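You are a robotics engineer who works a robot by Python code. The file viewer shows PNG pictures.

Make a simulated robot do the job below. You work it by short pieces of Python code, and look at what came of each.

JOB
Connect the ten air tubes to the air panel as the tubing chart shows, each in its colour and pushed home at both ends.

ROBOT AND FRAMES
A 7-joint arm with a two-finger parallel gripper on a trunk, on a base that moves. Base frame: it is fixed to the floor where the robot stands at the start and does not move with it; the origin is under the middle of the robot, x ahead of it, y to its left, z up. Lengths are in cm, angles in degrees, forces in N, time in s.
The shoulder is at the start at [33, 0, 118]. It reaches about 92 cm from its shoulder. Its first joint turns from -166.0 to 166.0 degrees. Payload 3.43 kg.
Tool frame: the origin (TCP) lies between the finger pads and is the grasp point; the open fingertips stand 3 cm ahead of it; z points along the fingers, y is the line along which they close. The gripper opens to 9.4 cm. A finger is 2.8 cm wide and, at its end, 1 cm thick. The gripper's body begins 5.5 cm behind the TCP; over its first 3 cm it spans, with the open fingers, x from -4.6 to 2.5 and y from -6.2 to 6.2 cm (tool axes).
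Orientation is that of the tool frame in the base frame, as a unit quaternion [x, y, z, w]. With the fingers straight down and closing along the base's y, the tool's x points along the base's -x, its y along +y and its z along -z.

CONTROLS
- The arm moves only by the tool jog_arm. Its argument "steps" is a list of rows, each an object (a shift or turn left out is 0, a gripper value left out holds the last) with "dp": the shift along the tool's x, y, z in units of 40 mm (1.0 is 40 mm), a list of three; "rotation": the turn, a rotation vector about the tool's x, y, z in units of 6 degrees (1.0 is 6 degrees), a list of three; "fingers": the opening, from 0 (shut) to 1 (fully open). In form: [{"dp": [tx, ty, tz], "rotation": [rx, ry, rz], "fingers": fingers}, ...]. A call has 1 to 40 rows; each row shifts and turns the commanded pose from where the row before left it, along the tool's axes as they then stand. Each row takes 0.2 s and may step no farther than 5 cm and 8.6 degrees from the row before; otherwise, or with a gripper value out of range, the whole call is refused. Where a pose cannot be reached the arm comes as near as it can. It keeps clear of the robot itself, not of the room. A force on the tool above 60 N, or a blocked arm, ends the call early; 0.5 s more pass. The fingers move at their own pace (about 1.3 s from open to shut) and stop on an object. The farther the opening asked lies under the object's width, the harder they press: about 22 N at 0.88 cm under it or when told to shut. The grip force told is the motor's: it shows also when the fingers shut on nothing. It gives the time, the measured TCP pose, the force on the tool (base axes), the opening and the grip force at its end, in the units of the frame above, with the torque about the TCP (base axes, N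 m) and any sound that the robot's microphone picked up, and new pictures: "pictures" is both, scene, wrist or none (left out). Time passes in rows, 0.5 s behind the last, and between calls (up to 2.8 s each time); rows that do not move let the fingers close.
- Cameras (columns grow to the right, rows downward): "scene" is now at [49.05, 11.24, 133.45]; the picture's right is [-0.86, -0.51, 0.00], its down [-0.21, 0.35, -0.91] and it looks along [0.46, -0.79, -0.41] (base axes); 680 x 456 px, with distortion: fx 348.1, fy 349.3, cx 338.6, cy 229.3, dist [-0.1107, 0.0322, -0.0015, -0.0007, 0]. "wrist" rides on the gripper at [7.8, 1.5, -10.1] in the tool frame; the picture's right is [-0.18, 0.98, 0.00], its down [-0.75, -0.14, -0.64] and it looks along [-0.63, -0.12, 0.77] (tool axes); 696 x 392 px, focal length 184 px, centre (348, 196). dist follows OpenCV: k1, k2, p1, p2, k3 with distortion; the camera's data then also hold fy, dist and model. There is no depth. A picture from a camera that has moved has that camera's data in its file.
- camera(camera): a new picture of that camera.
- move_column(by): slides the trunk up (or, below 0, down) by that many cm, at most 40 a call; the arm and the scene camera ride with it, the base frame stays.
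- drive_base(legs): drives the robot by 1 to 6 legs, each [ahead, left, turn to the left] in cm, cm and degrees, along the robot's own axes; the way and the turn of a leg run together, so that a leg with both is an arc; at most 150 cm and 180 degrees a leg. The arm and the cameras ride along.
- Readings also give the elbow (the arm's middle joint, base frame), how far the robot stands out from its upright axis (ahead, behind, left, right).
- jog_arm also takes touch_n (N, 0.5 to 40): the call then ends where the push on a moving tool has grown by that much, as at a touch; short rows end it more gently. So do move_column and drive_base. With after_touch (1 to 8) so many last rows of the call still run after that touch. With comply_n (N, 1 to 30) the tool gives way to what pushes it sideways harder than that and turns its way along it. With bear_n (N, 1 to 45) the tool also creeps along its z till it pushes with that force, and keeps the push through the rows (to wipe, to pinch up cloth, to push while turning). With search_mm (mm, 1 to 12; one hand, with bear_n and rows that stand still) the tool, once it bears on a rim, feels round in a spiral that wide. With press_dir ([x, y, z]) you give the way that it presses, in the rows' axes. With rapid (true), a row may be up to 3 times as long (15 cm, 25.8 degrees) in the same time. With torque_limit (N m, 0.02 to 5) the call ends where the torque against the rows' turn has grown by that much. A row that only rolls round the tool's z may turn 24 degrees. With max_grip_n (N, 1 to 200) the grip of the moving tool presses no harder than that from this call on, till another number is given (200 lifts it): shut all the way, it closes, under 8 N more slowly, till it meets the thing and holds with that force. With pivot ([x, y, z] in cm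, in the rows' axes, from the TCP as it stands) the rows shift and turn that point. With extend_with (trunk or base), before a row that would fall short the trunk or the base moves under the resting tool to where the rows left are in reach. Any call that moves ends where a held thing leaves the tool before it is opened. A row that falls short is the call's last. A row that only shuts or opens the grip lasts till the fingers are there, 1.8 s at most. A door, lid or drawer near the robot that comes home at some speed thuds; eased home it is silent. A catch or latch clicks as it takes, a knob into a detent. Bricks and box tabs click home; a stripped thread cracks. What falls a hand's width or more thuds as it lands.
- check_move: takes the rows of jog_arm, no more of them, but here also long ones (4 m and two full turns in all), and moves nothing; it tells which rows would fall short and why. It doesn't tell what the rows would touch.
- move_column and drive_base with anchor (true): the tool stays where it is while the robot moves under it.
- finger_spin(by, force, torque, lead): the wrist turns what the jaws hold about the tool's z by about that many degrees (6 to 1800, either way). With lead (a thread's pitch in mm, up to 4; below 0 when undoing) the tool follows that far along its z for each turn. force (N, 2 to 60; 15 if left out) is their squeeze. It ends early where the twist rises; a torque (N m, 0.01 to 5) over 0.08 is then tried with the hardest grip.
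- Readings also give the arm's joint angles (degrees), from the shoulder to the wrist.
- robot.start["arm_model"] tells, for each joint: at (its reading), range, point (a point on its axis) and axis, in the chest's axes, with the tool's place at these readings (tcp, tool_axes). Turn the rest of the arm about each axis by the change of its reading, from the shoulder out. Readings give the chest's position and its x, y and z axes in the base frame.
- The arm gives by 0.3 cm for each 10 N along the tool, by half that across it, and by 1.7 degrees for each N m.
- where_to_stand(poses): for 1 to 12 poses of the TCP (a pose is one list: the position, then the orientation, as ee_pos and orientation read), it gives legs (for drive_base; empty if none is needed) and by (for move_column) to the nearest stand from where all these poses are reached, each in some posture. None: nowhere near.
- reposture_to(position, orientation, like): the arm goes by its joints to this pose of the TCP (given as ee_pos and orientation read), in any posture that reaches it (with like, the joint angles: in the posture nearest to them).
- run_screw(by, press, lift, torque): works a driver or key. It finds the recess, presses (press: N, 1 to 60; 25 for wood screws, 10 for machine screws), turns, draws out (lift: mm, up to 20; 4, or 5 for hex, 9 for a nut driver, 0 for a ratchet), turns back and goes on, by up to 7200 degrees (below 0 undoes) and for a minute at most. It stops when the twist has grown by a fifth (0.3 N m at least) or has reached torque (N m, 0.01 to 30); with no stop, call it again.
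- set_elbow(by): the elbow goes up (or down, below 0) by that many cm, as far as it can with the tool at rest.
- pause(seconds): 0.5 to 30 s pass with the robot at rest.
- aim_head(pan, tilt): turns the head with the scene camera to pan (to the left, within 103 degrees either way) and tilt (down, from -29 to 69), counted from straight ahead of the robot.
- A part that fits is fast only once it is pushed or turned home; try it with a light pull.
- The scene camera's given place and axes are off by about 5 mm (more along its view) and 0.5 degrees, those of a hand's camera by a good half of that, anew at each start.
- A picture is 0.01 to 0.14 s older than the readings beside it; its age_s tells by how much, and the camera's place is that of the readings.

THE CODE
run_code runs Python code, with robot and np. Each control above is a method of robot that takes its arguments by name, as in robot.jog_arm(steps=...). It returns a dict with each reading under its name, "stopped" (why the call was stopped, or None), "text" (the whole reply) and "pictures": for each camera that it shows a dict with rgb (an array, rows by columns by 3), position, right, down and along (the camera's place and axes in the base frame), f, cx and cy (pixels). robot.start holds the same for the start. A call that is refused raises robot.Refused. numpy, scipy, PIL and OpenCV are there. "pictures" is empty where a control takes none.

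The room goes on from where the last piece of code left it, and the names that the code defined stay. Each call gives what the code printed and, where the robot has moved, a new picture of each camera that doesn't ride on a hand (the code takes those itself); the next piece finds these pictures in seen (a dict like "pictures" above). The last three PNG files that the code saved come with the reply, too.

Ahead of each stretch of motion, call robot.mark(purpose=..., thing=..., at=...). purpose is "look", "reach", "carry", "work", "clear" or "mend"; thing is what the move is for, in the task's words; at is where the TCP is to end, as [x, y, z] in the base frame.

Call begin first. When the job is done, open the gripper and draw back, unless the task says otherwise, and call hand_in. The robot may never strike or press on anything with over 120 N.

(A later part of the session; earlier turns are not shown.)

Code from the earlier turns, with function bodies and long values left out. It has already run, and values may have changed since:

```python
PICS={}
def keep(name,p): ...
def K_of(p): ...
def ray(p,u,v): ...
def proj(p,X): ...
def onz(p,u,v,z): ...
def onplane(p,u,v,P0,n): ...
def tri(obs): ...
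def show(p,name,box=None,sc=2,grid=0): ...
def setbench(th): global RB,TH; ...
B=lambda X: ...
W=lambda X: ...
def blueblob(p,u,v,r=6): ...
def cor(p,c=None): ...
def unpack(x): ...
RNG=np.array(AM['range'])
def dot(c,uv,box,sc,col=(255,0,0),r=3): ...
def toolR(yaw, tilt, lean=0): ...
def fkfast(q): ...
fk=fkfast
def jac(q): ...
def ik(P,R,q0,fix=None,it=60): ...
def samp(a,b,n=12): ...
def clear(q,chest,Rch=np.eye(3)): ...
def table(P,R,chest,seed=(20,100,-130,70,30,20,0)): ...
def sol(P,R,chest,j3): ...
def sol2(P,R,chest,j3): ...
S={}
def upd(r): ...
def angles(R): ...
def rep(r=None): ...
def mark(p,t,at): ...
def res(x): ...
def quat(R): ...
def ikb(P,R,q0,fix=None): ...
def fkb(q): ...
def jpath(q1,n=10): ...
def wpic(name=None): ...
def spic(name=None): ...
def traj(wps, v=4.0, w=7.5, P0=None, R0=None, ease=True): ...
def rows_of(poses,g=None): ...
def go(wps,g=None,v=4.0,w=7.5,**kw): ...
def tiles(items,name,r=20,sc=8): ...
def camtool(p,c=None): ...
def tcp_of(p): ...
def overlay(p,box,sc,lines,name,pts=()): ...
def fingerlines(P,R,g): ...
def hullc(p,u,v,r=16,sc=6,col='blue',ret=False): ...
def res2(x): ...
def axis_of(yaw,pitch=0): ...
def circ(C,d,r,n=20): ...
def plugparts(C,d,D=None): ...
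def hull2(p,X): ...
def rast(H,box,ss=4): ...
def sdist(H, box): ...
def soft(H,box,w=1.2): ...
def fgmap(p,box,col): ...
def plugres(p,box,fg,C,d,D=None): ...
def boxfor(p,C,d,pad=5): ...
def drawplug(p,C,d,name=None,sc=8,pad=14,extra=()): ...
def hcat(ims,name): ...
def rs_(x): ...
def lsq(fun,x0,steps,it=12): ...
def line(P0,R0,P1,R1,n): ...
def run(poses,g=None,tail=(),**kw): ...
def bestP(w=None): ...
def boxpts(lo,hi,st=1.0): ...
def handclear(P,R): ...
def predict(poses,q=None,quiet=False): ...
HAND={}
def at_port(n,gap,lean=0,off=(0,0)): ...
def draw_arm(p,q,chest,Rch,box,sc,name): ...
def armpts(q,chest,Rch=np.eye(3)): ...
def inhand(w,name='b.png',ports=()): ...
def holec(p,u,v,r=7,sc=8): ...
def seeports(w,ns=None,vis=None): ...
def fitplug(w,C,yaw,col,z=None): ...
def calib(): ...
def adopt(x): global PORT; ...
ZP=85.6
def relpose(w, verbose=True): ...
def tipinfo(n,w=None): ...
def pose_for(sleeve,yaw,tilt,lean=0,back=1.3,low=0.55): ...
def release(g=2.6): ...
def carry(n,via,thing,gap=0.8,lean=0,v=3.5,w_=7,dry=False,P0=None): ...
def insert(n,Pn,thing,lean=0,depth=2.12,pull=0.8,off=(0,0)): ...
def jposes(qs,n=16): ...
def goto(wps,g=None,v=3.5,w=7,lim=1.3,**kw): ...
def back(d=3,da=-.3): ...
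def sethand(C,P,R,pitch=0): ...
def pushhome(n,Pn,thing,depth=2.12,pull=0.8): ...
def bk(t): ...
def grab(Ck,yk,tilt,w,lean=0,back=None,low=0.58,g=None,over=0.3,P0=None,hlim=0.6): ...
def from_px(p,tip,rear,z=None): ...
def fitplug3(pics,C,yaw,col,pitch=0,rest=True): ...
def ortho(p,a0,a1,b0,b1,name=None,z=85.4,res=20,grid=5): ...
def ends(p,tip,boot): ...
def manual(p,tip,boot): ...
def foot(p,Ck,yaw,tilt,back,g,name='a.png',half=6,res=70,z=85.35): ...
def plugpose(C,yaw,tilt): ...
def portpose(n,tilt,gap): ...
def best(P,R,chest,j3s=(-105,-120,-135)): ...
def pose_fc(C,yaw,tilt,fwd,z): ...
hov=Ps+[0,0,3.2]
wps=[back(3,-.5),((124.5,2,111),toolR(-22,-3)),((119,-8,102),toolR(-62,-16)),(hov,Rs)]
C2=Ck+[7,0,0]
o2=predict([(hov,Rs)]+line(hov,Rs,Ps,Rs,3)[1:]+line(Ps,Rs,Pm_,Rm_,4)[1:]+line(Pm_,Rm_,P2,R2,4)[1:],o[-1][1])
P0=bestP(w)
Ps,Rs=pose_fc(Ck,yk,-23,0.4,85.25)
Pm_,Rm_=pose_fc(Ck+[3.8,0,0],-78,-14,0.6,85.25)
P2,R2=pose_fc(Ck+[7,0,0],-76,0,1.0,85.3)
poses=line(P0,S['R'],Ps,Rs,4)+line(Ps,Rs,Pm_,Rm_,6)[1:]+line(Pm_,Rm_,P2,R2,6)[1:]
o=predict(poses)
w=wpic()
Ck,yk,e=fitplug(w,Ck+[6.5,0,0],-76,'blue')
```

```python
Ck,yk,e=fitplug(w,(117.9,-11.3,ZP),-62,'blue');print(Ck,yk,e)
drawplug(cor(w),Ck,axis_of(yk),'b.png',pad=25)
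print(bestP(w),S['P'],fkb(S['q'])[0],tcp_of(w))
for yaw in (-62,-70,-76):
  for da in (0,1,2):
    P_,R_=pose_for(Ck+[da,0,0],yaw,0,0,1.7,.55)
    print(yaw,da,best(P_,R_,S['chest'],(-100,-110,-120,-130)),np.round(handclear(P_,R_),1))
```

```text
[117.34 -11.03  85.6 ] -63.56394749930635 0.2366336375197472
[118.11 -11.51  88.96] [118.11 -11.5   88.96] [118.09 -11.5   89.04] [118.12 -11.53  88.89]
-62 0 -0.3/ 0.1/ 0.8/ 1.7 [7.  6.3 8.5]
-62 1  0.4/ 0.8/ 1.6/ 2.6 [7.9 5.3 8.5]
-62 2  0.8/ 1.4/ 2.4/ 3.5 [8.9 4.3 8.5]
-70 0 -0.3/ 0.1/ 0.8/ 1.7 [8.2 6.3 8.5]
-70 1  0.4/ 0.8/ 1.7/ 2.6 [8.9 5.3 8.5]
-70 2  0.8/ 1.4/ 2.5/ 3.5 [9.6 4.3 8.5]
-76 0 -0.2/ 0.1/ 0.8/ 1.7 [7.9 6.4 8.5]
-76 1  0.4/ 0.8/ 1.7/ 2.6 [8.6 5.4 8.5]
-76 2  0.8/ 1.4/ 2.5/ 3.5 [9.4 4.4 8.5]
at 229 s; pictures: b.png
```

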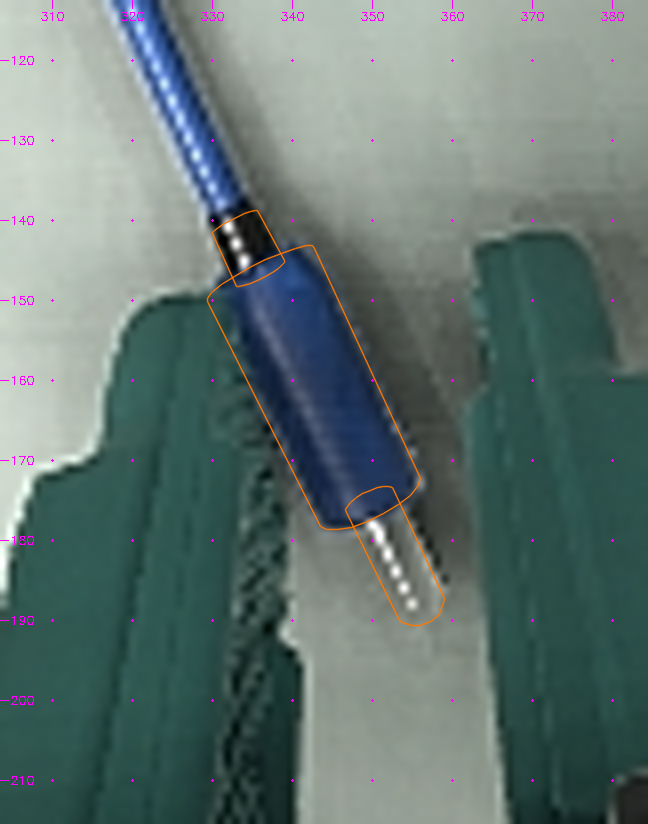

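```python
q=S['q'].copy()
for j3 in (-110,-120,-130,-137,-144):
    q,ok=ikb(S['P'],S['R'],q,(2,j3));p,R,pts,ax=fk(q)
    Pg,Rg=pose_for(Ck,yk,0,0,1.9,.58)
    q2,ok2=ikb(Pg,Rg,q)
    print(j3,ok,q.round(),'elbow z',(pts[3]+S['chest']).round(1),np.round(clear(q,S['chest']),1),q2.round(),np.round(clear(q2,S['chest']),1))
print(B(S['r']['elbow']))
```

```text
-110 True [  45.   66. -110.   92.   73.  -65.  129.] elbow z [ 93.5 -34.4 121.4] [3.4 5.8] [  41.   68. -117.   95.   64.  -68.  128.] [0.2 7.9]
-120 True [  41.   75. -120.   92.   82.  -54.  132.] elbow z [ 96.4 -34.1 126.6] [4.1 5.9] [  35.   78. -126.   95.   71.  -56.  133.] [1.3 8. ]
-130 True [  35.   84. -130.   93.   91.  -42.  133.] elbow z [ 99.1 -32.1 131.4] [4.4 5.9] [  28.   86. -137.   96.   78.  -44.  137.] [1.9 8.2]
-137 True [  30.   89. -137.   92.   98.  -35.  132.] elbow z [100.8 -29.8 134.2] [4.6 5.9] [  22.   92. -146.   96.   84.  -34.  139.] [2.1 8.2]
-144 True [  25.   93. -144.   92.  108.  -28.  128.] elbow z [102.2 -26.9 136.6] [4.9 5.8] [  21.   92. -147.   96.   85.  -33.  139.] [2.2 8.2]
[ 93.42 -34.73 121.1 ]
at 229 s; pictures: none, as the robot has not moved
```

```python
mark('reach','blue tube of VALVE 1 A, free plug',pose_for(Ck,yk,0,0,1.9,.58)[0])
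upd(robot.set_elbow(by=11.5));rep()
w=wpic();Ck,yk,e=fitplug(w,Ck,yk,'blue');print(Ck,yk,e)
drawplug(cor(w),Ck,axis_of(yk),'b.png',pad=25)
Pg,Rg=pose_for(Ck,yk,0,0,1.8,.58)
P0=bestP(w);Pa,Ra=pose_fc(Ck,yk,-8,1.0,85.85)
poses=line(P0,S['R'],Pa,Ra,3)+line(Pa,Ra,Pg+[0,0,.45],Rg,2)[1:]+line(Pg+[0,0,.45],Rg,Pg-[0,0,.3],Rg,6)[1:]
o=predict(poses)
```

```text
t 230.7 P [118.09 -11.53  89.01] ytl [-77.72 -11.77   0.12] F [ 0.26 -0.25 -0.9 ] M [ 0.   -0.01 -0.02] g 2.19 0.0 
   q [  33.9   85.8 -132.2   93.    92.9  -39.6  132.8] chest [ 67.58 -13.19 137.66] clr 4.6 5.9 stopped: None []
[117.35 -11.03  85.6 ] -63.347529729253964 0.23796073081370078
  pred n 11 ok True q_end [  27.   87. -139.   96.   80.  -42.  137.] arm [2.   6.02] [10  0] hand [7.07 5.74 8.22] [10  1 10] 
     qmin [  27.   86. -139.   93.   80.  -42.  123.] qmax [  33.   88. -133.   97.   93.  -41.  137.] maxstep [2. 1. 3. 2. 6. 1. 7.]
at 231 s; pictures: scene, b.png
```

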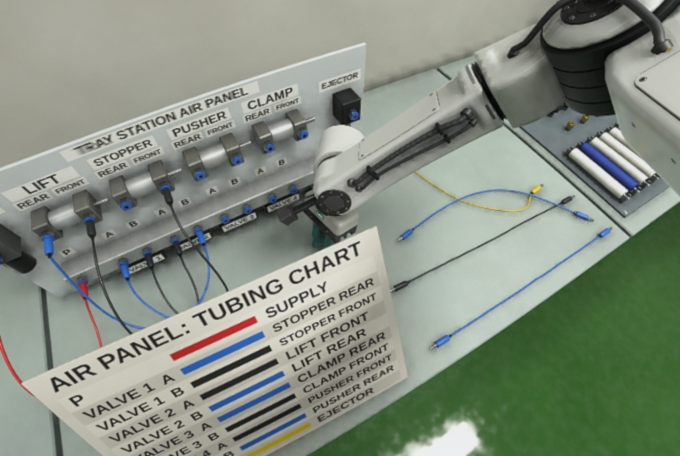

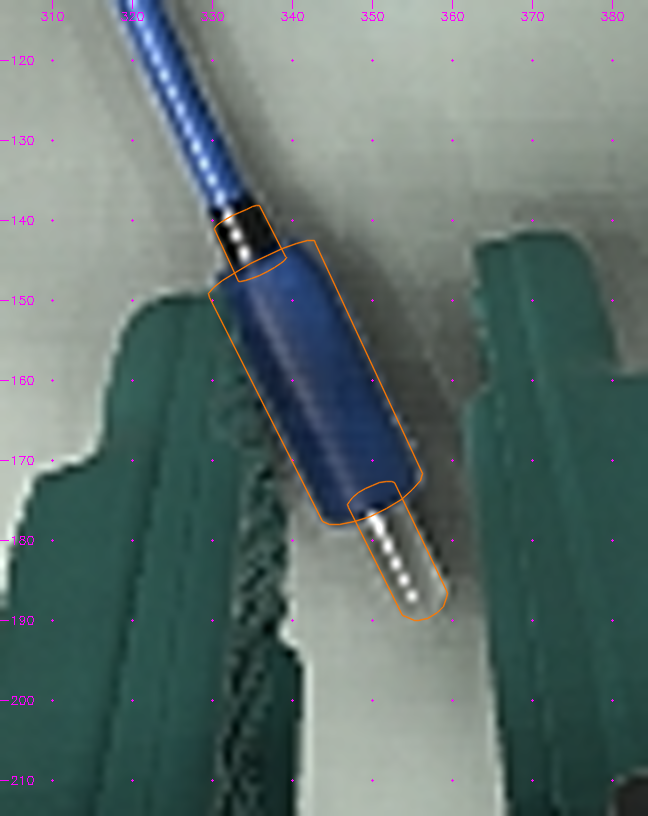

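```python
r=upd(robot.jog_arm(steps=rows_of(poses)+[{'fingers':0.0}],touch_n=3,after_touch=1));rep()
w2=wpic();P0=bestP(w2);print(P0,Pg)
sethand(Ck,P0,S['R']);inhand(w2,'b.png');show(w2,'a.png')
t=HAND['tilt']
via=[(P0+[1.2,0.3,6],S['R']),((120,-7,104),toolR(-50,t)),((119.5,2,113.5),toolR(-30,t)),((120,11,115),toolR(-12,t)),((122.3,16.2,110.5),toolR(-2,t))]
o=carry('STOP_R',via,'',dry=True)
```

```text
t 234.4 P [117.03 -10.65  88.07] ytl [-63.16  -0.     0.  ] F [-0.61 -0.03  1.6 ] M [ 0.01  0.01 -0.05] g 1.0 22.0 
   q [  35.    78.6 -127.4   95.7   72.   -54.9  132.8] chest [ 67.62 -13.41 137.93] clr 1.4 8.1 stopped: None ['mean force: [-0.44, -0.29, 1.52]', "joints allow a turn about the tool's z of: [80.0, -310.0]", 'a touch in row 11; it went on from row 12']
[117.03 -10.72  88.07] [117.17 -10.67  88.02]
   hand [-0.42  0.    2.47] tilt 0.0
  pred n 16 ok True q_end [  -0.   91. -106.   72.   96.  -75.   70.] arm [2.15 6.34] [ 0 15] hand [ 7.79  4.11 10.54] [0 4 0] 
     qmin [  -0.   81. -126.   72.   73.  -76.   70.] qmax [  36.  101. -104.  106.   98.  -56.  133.] maxstep [5. 3. 3. 8. 3. 2. 8.]
  pred n 1 ok True q_end [  -3.   89. -106.   63.   97.  -76.   65.] arm [15.27  4.34] [0 0] hand [13.36  2.32 28.99] [0 0 0] 
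     qmin [  -3.   89. -106.   63.   97.  -76.   65.] qmax [  -3.   89. -106.   63.   97.  -76.   65.] maxstep
at 234 s; pictures: scene, b.png, a.png
```

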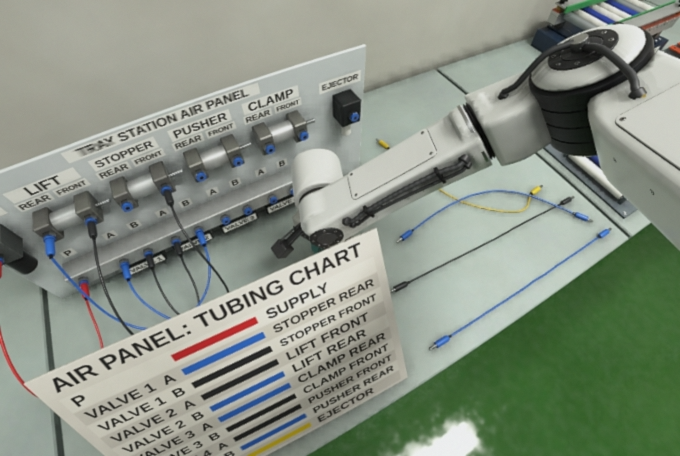

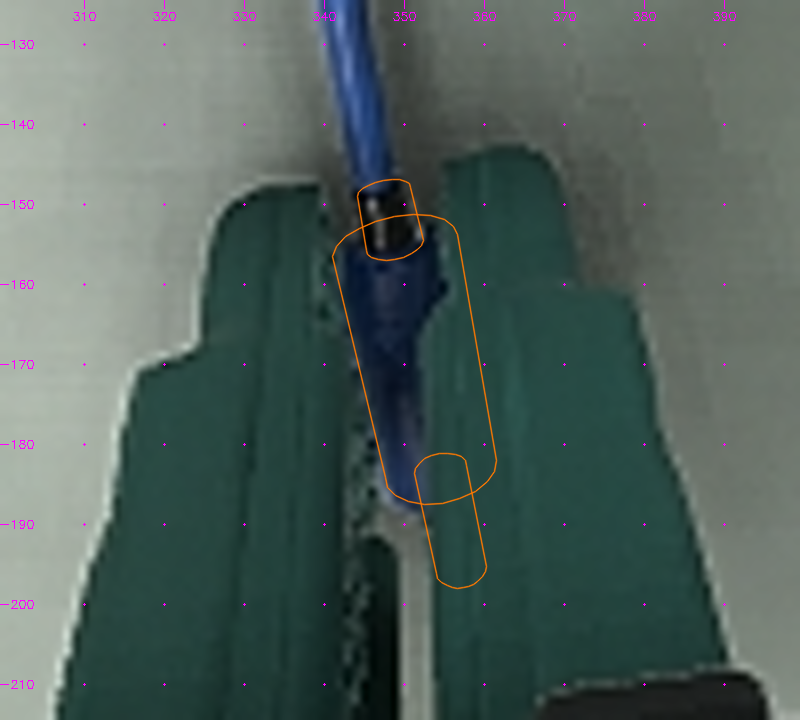

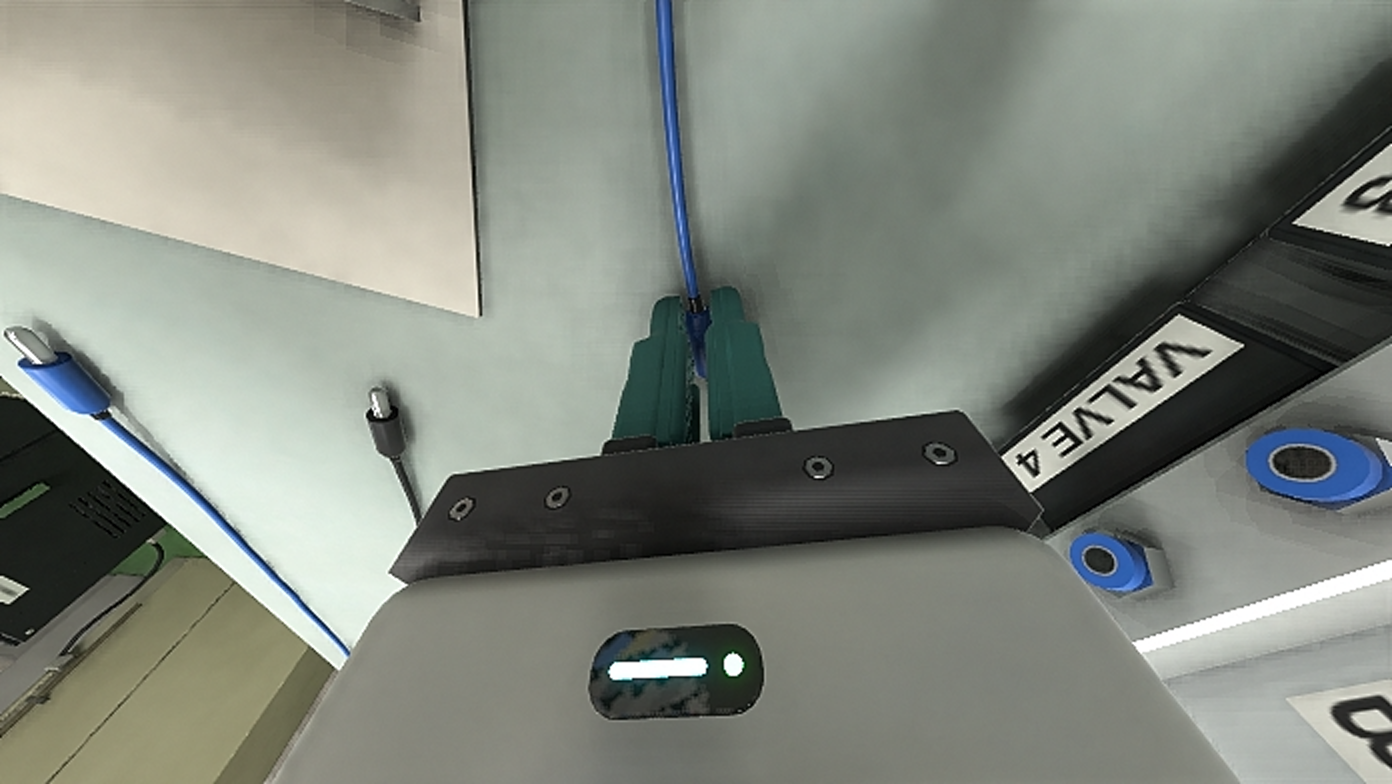

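```python
Pn,w=carry('STOP_R',via,'blue tube of VALVE 1 A to STOPPER REAR')
```

```text
pred n 16 ok True q_end [  -0.   91. -106.   72.   96.  -75.   70.] arm [2.15 6.34] [ 0 15] hand [ 7.79  4.11 10.54] [0 4 0] 
     qmin [  -0.   81. -126.   72.   73.  -76.   70.] qmax [  36.  101. -104.  106.   98.  -56.  133.] maxstep [5. 3. 3. 8. 3. 2. 8.]
  pred n 1 ok True q_end [  -3.   89. -106.   63.   97.  -76.   65.] arm [15.27  4.34] [0 0] hand [13.36  2.32 28.99] [0 0 0] 
     qmin [  -3.   89. -106.   63.   97.  -76.   65.] qmax [  -3.   89. -106.   63.   97.  -76.   65.] maxstep 
t 238.1 P [125.21  16.83 108.2 ] ytl [-0.17  0.01 -0.11] F [ 0.13  0.33 -0.6 ] M [-0.    0.01  0.01] g 1.0 22.1 
   q [  -0.8   90.4 -106.3   70.7   95.9  -74.9   70.2] chest [ 67.6  -13.39 137.82] clr 15.7 6.1 stopped: None ["joints allow a turn about the tool's z of: [100.0, -240.0]"]
   rows 16 err [ 0.2   0.21 -0.29] 0.21 deg
   relpose ['PUSH_R', 'PUSH_F', 'CLAMP_R', 'CLAMP_F'] [-0.02  0.02 -0.04  0.    0.01  0.01] rms 0.08
   tip-port cam [-0.59  0.13 -0.31] read [-0.61  0.13 -0.26] w79
at 238 s; pictures: scene, a.png, b.png
```

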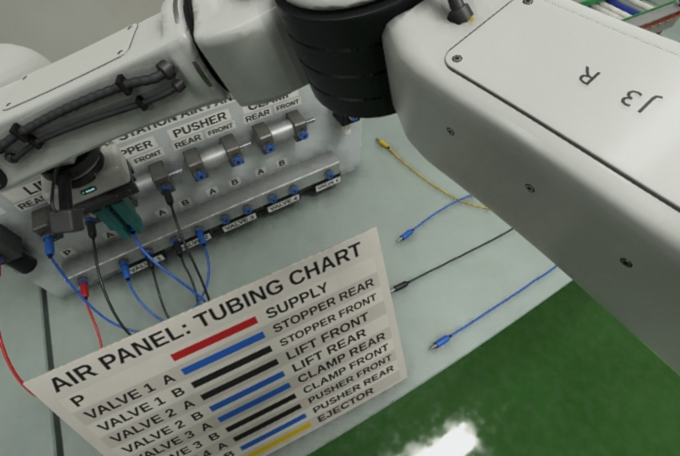

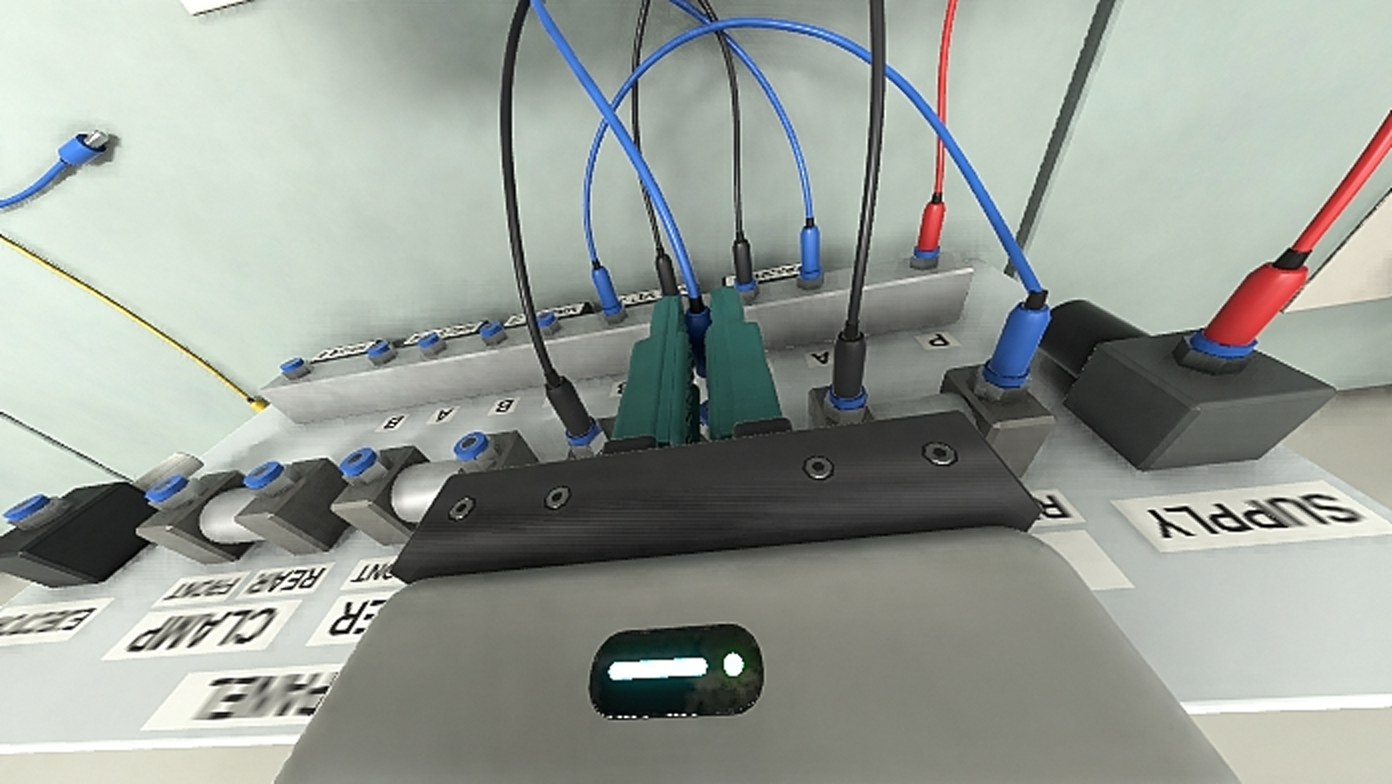

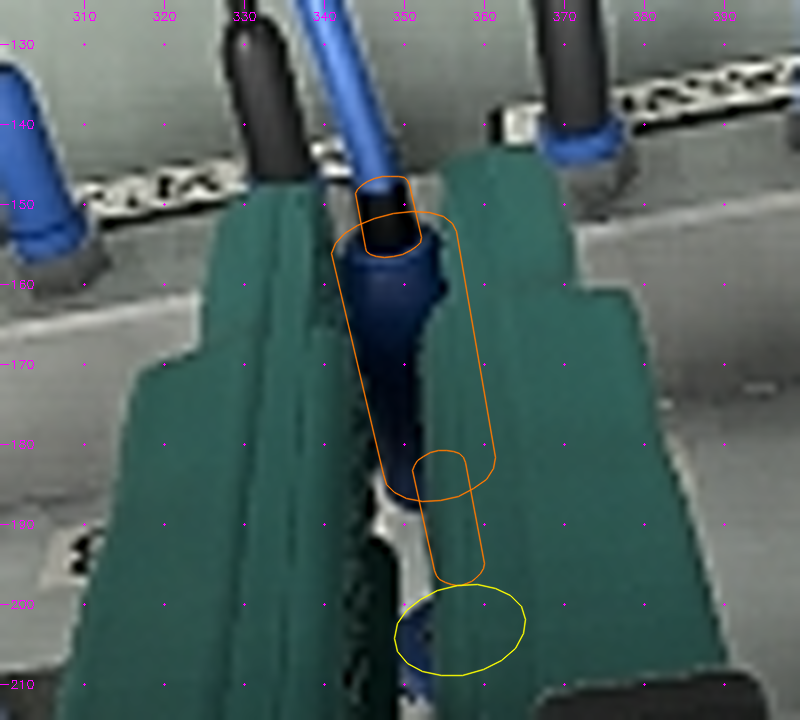

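```python
Pn,w,ok=insert('STOP_R',Pn,'blue tube into STOPPER REAR',depth=2.08,pull=0.85)
show(w,'a.png')
```

```text
t 241.7 P [127.26  16.59 108.5 ] ytl [ 0.41 -0.25  0.21] F [ 1.65  5.25 -4.9 ] M [0.11 0.07 0.14] g 1.0 22.2 
   q [  -2.8   89.2 -104.6   63.7   96.2  -76.5   64.8] chest [ 67.64 -13.26 137.76] clr 15.0 4.4 stopped: None ["joints allow a turn about the tool's z of: [110.0, -230.0]", 'heard: snap']
   rows 17 err [ 0.22 -0.03  0.01]
   relpose ['PUSH_R', 'PUSH_F', 'CLAMP_R'] [ 0.03 -0.03 -0.09  0.04  0.    0.06] rms 0.10
   tip-port cam [ 1.4  -0.   -0.06] read [1.38 0.04 0.  ] w80
   INSERT STOP_R ok depth 1.40 pull 1.7
at 242 s; pictures: scene, b.png, a.png
```

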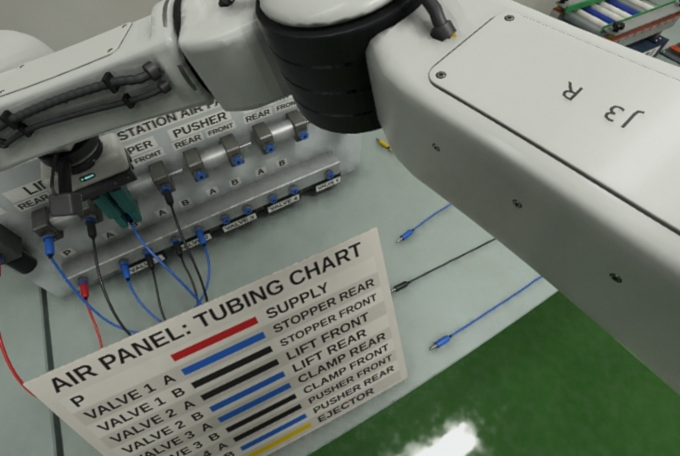

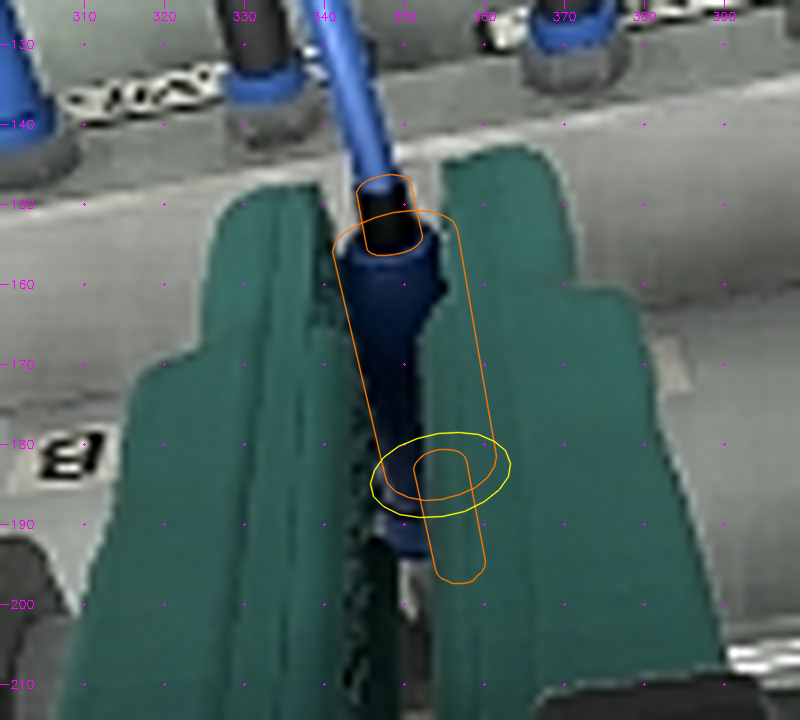

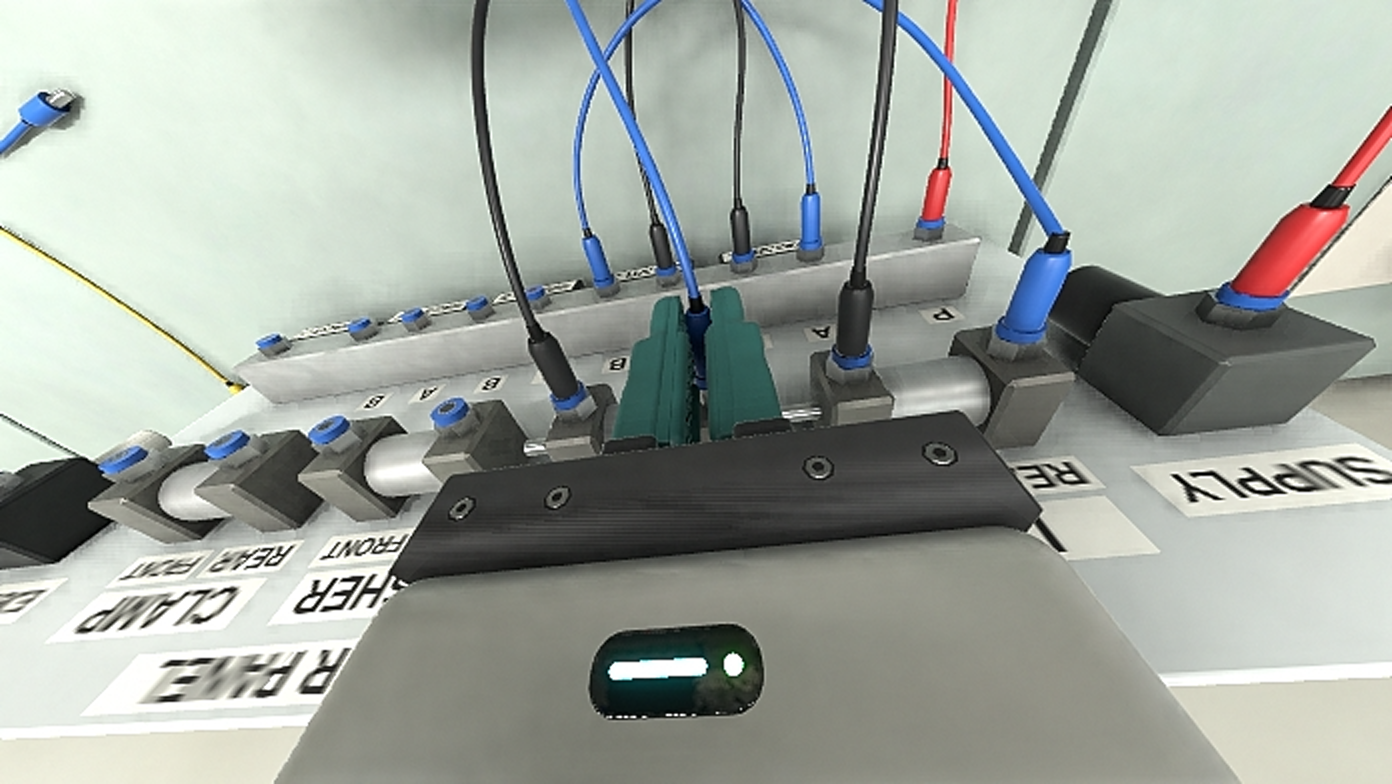

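```python
for k,p in PICS.items():
    if 'dist' in p: print(k,B(p['position']).round(0),B(p['along']).round(2))
ks=[k for k,p in PICS.items() if 'dist' in p]
print([ (k,B(p['position']).round(0).tolist()) for k,p in PICS.items() if 'dist' not in p and B(p['position'])[2]>121])
```

```text
s0 [ 46.  21. 133.] [ 0.61 -0.68 -0.41]
s1 [ 49.  27. 132.] [ 0.86 -0.12 -0.5 ]
s2 [ 48.  27. 152.] [ 0.86 -0.12 -0.5 ]
s3 [ 87. -20. 152.] [ 0.81 -0.3  -0.5 ]
s4 [ 85. -17. 148.] [ 0.57 -0.   -0.82]
s5 [ 87.  27. 148.] [ 0.57 -0.01 -0.82]
s6 [ 87.  27. 149.] [ 0.57 -0.01 -0.82]
s14 [ 87.  27. 149.] [ 0.57 -0.01 -0.82]
s41 [ 87.  27. 149.] [ 0.57 -0.01 -0.82]
s43 [ 87.  27. 149.] [ 0.57 -0.01 -0.82]
s48 [ 87.  27. 148.] [ 0.57 -0.01 -0.82]
s50 [ 87.  27. 148.] [ 0.57 -0.01 -0.82]
s54 [ 87.  27. 148.] [ 0.57 -0.01 -0.82]
s55 [ 85.   3. 148.] [ 0.48 -0.26 -0.84]
s58 [ 85.   3. 148.] [ 0.48 -0.26 -0.84]
s62 [ 85.   3. 148.] [ 0.48 -0.26 -0.84]
s63 [ 85.   3. 150.] [ 0.48 -0.26 -0.84]
s64 [ 85.   3. 149.] [ 0.48 -0.26 -0.84]
s74 [ 85.   3. 148.] [ 0.48 -0.26 -0.84]
[('w1', [83.0, -67.0, 139.0]), ('w2', [84.0, -23.0, 139.0]), ('w8', [119.0, 16.0, 127.0])]
at 242 s; pictures: none, as the robot has not moved
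```

```python
show(PICS['s2'],'a.png',sc=2);show(PICS['s4'],'b.png',sc=2);show(PICS['s5'],'c.png',sc=2)
```

```text
at 242 s; pictures: a.png, b.png, c.png
```

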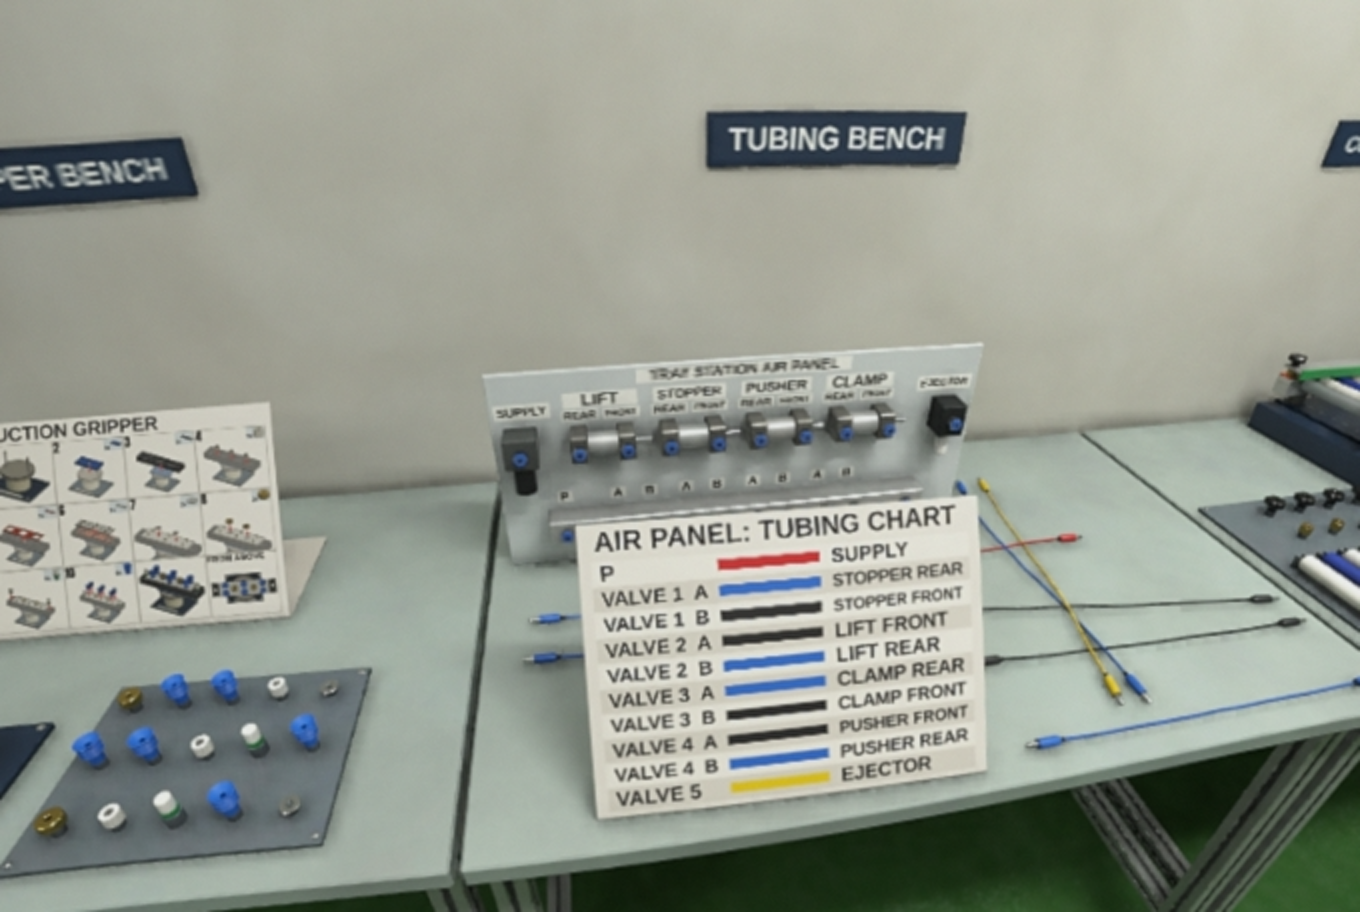

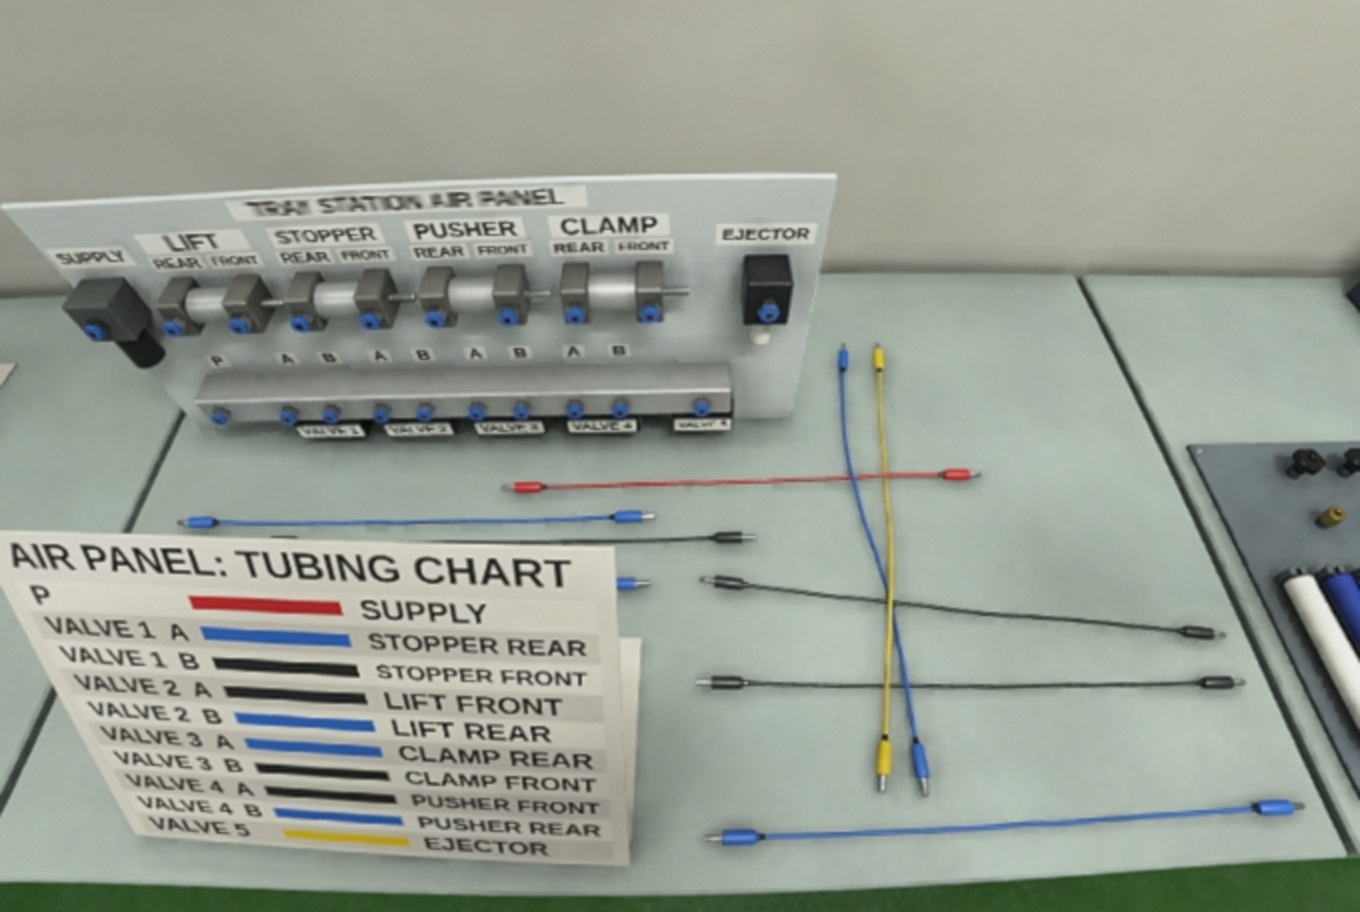

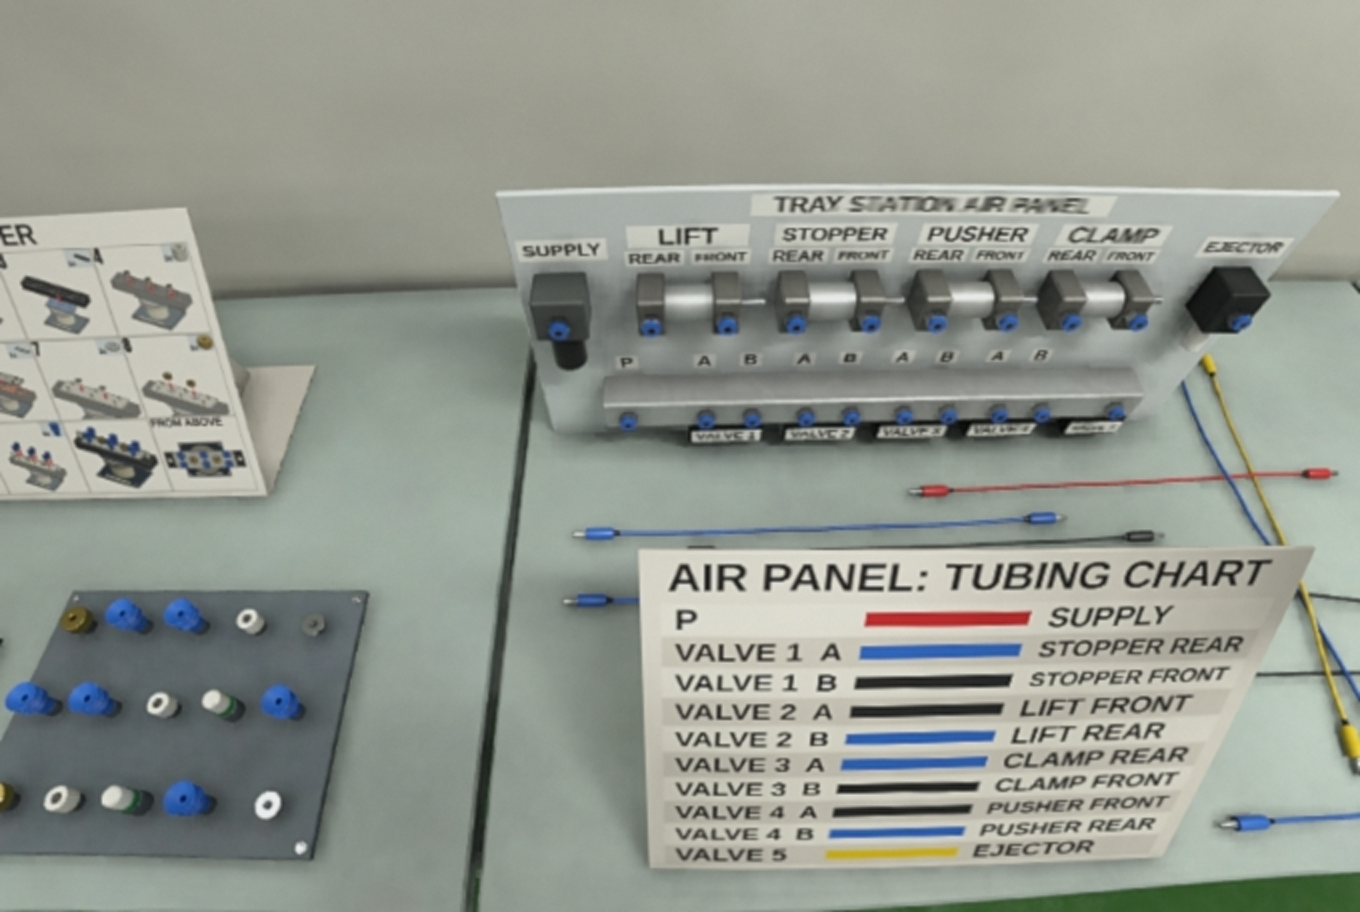

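```python
print(RNG)
wps=[back(3,-.5),((126.5,12,120),toolR(8,4)),((131,2,125.5),toolR(30,10)),((139.5,-13,126),toolR(55,12,-8))]
o=predict(traj(wps,4,7))
P_,R_=wps[-1];print(np.array(P_)+R_@[7.8,1.5,-10.1])
```

```text
[[-164.  164.]
 [ -66.  124.]
 [-147.  147.]
 [   2.  147.]
 [-164.  164.]
 [-115.  115.]
 [-172.  172.]]
  pred n 12 ok True q_end [ 25.  99. -93.  62.  96. -78. -20.] arm [16.37  6.09] [0 0] hand [14.55  2.82 31.27] [0 0 0] 
     qmin [  -2.   91. -104.   62.   96.  -80.  -20.] qmax [ 26. 103. -93.  84.  99. -78.  66.] maxstep [ 5.  4.  2.  6.  1.  1. 12.]
[131.76 -19.46 133.97]
at 242 s; pictures: none, as the robot has not moved
```

```python
mark('clear','blue tube at STOPPER REAR',back()[0]);release(2.6)
mark('look','the fourth black tube, behind the panel',wps[-1][0])
goto(wps,v=4,w=7)
w=wpic();show(w,'a.png');ortho(w,125,165,-60,45,'b.png',res=12)
```

```text
released g 2.62 F [ 0.9   0.09 -0.7 ] []
  pred n 12 ok True q_end [ 25.  99. -93.  62.  96. -78. -20.] arm [16.37  6.12] [0 0] hand [14.58  2.84 31.32] [0 0 0] 
     qmin [  -2.   91. -104.   62.   96.  -80.  -20.] qmax [ 26. 103. -93.  84.  98. -78.  66.] maxstep [ 5.  4.  2.  6.  1.  1. 12.]
t 245.8 P [138.8  -13.03 126.38] ytl [54.53 12.25 -8.51] F [0.9 0.6 1.2] M [0.   0.04 0.03] g 2.62 0.1 
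   q [ 27.2 100.5 -92.7  65.9  96.1 -77.7 -17.2] chest [ 67.7  -13.32 137.53] clr 26.4 18.3 stopped: None ["joints allow a turn about the tool's z of: [190.0, -150.0]"]
   rows 12 err [-0.7  -0.03  0.38] 0.71 deg
at 246 s; pictures: scene, a.png, b.png
```

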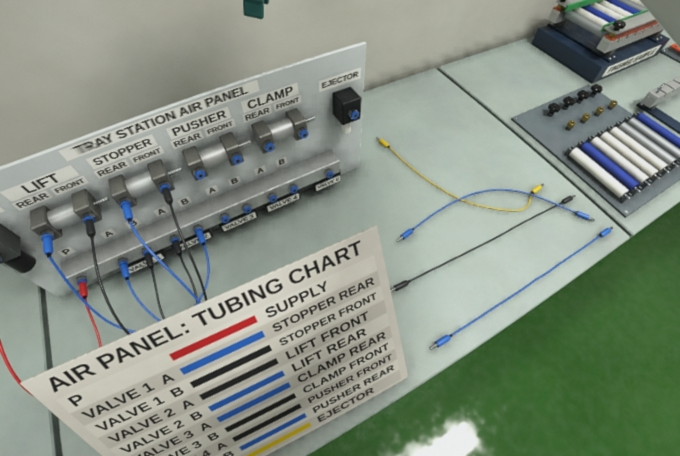

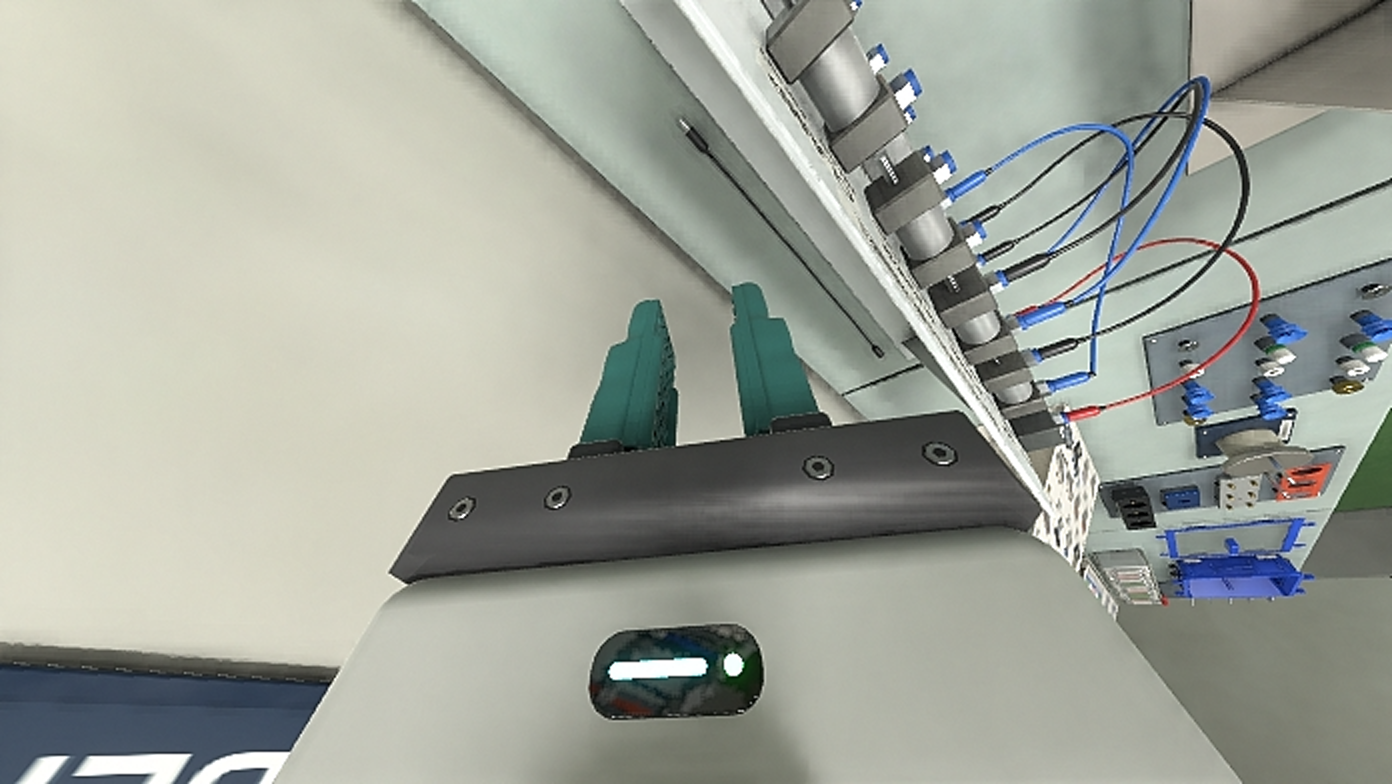

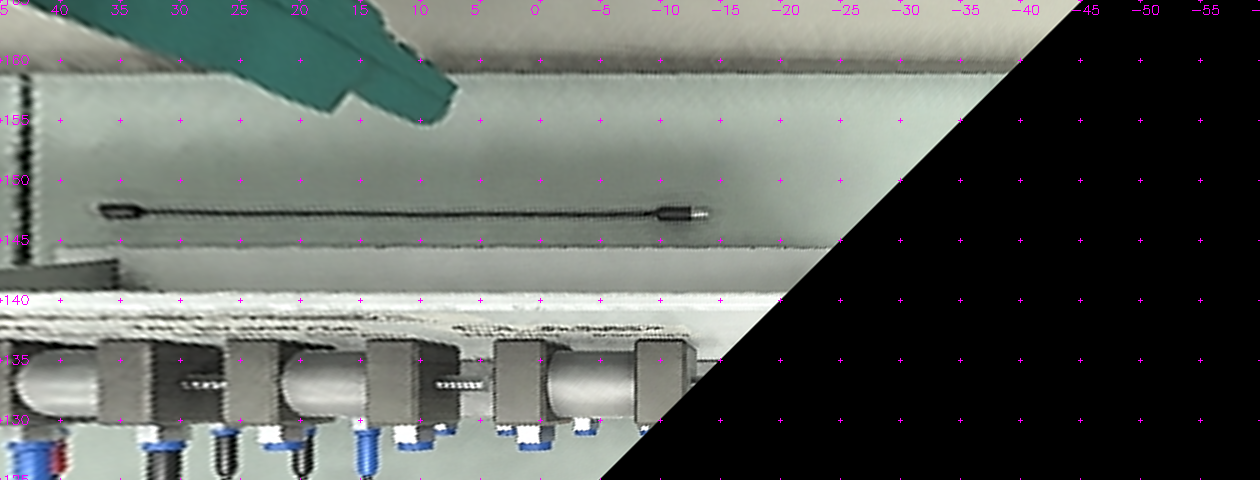

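```python
wb=w
show(w,'a.png',(190,0,560,230),sc=4,grid=20)
CkB,ykB,e=fitplug(w,(147.3,-11.2,ZP),-90,'black');print(CkB,ykB,e)
drawplug(cor(w),CkB,axis_of(ykB),'b.png',pad=25)
show(PICS['s0'],'c.png',sc=2)
print(robot.start['text'][:1200])
```

```text
[147.12 -11.18  85.6 ] -90.86174903960755 0.11569587415190141
time_s: 0.0
ee_pos: [57.13, -32.11, 108.96]
orientation: [0.0, 1.0, 0.0, 0.0]
contact_force: [0.0, 0.7, 1.3]
moment: [-0.01, 0.0, -0.04]
grip_width: 9.4
finger_force: 0.0
joint angles: [105.4, 82.4, -62.9, 131.7, 102.9, -115.2, 27.4]
elbow: [26.26, -36.44, 115.16]
trunk travel left (down, up): [-37.5, 23.5]
robot x, y, heading: [-0.26, -0.15, 0.0]
stands out: [62.0, 45.0, 29.0, 43.2]
chest position: [33.08, 0.05, 118.0]
chest axes: [[1.0, 0.0, -0.0001], [0.0, 1.0, 0.0001], [0.0001, -0.0001, 1.0]]
head pan, tilt: [-59.6, 24.0]
at 246 s; pictures: a.png, b.png, c.png
```

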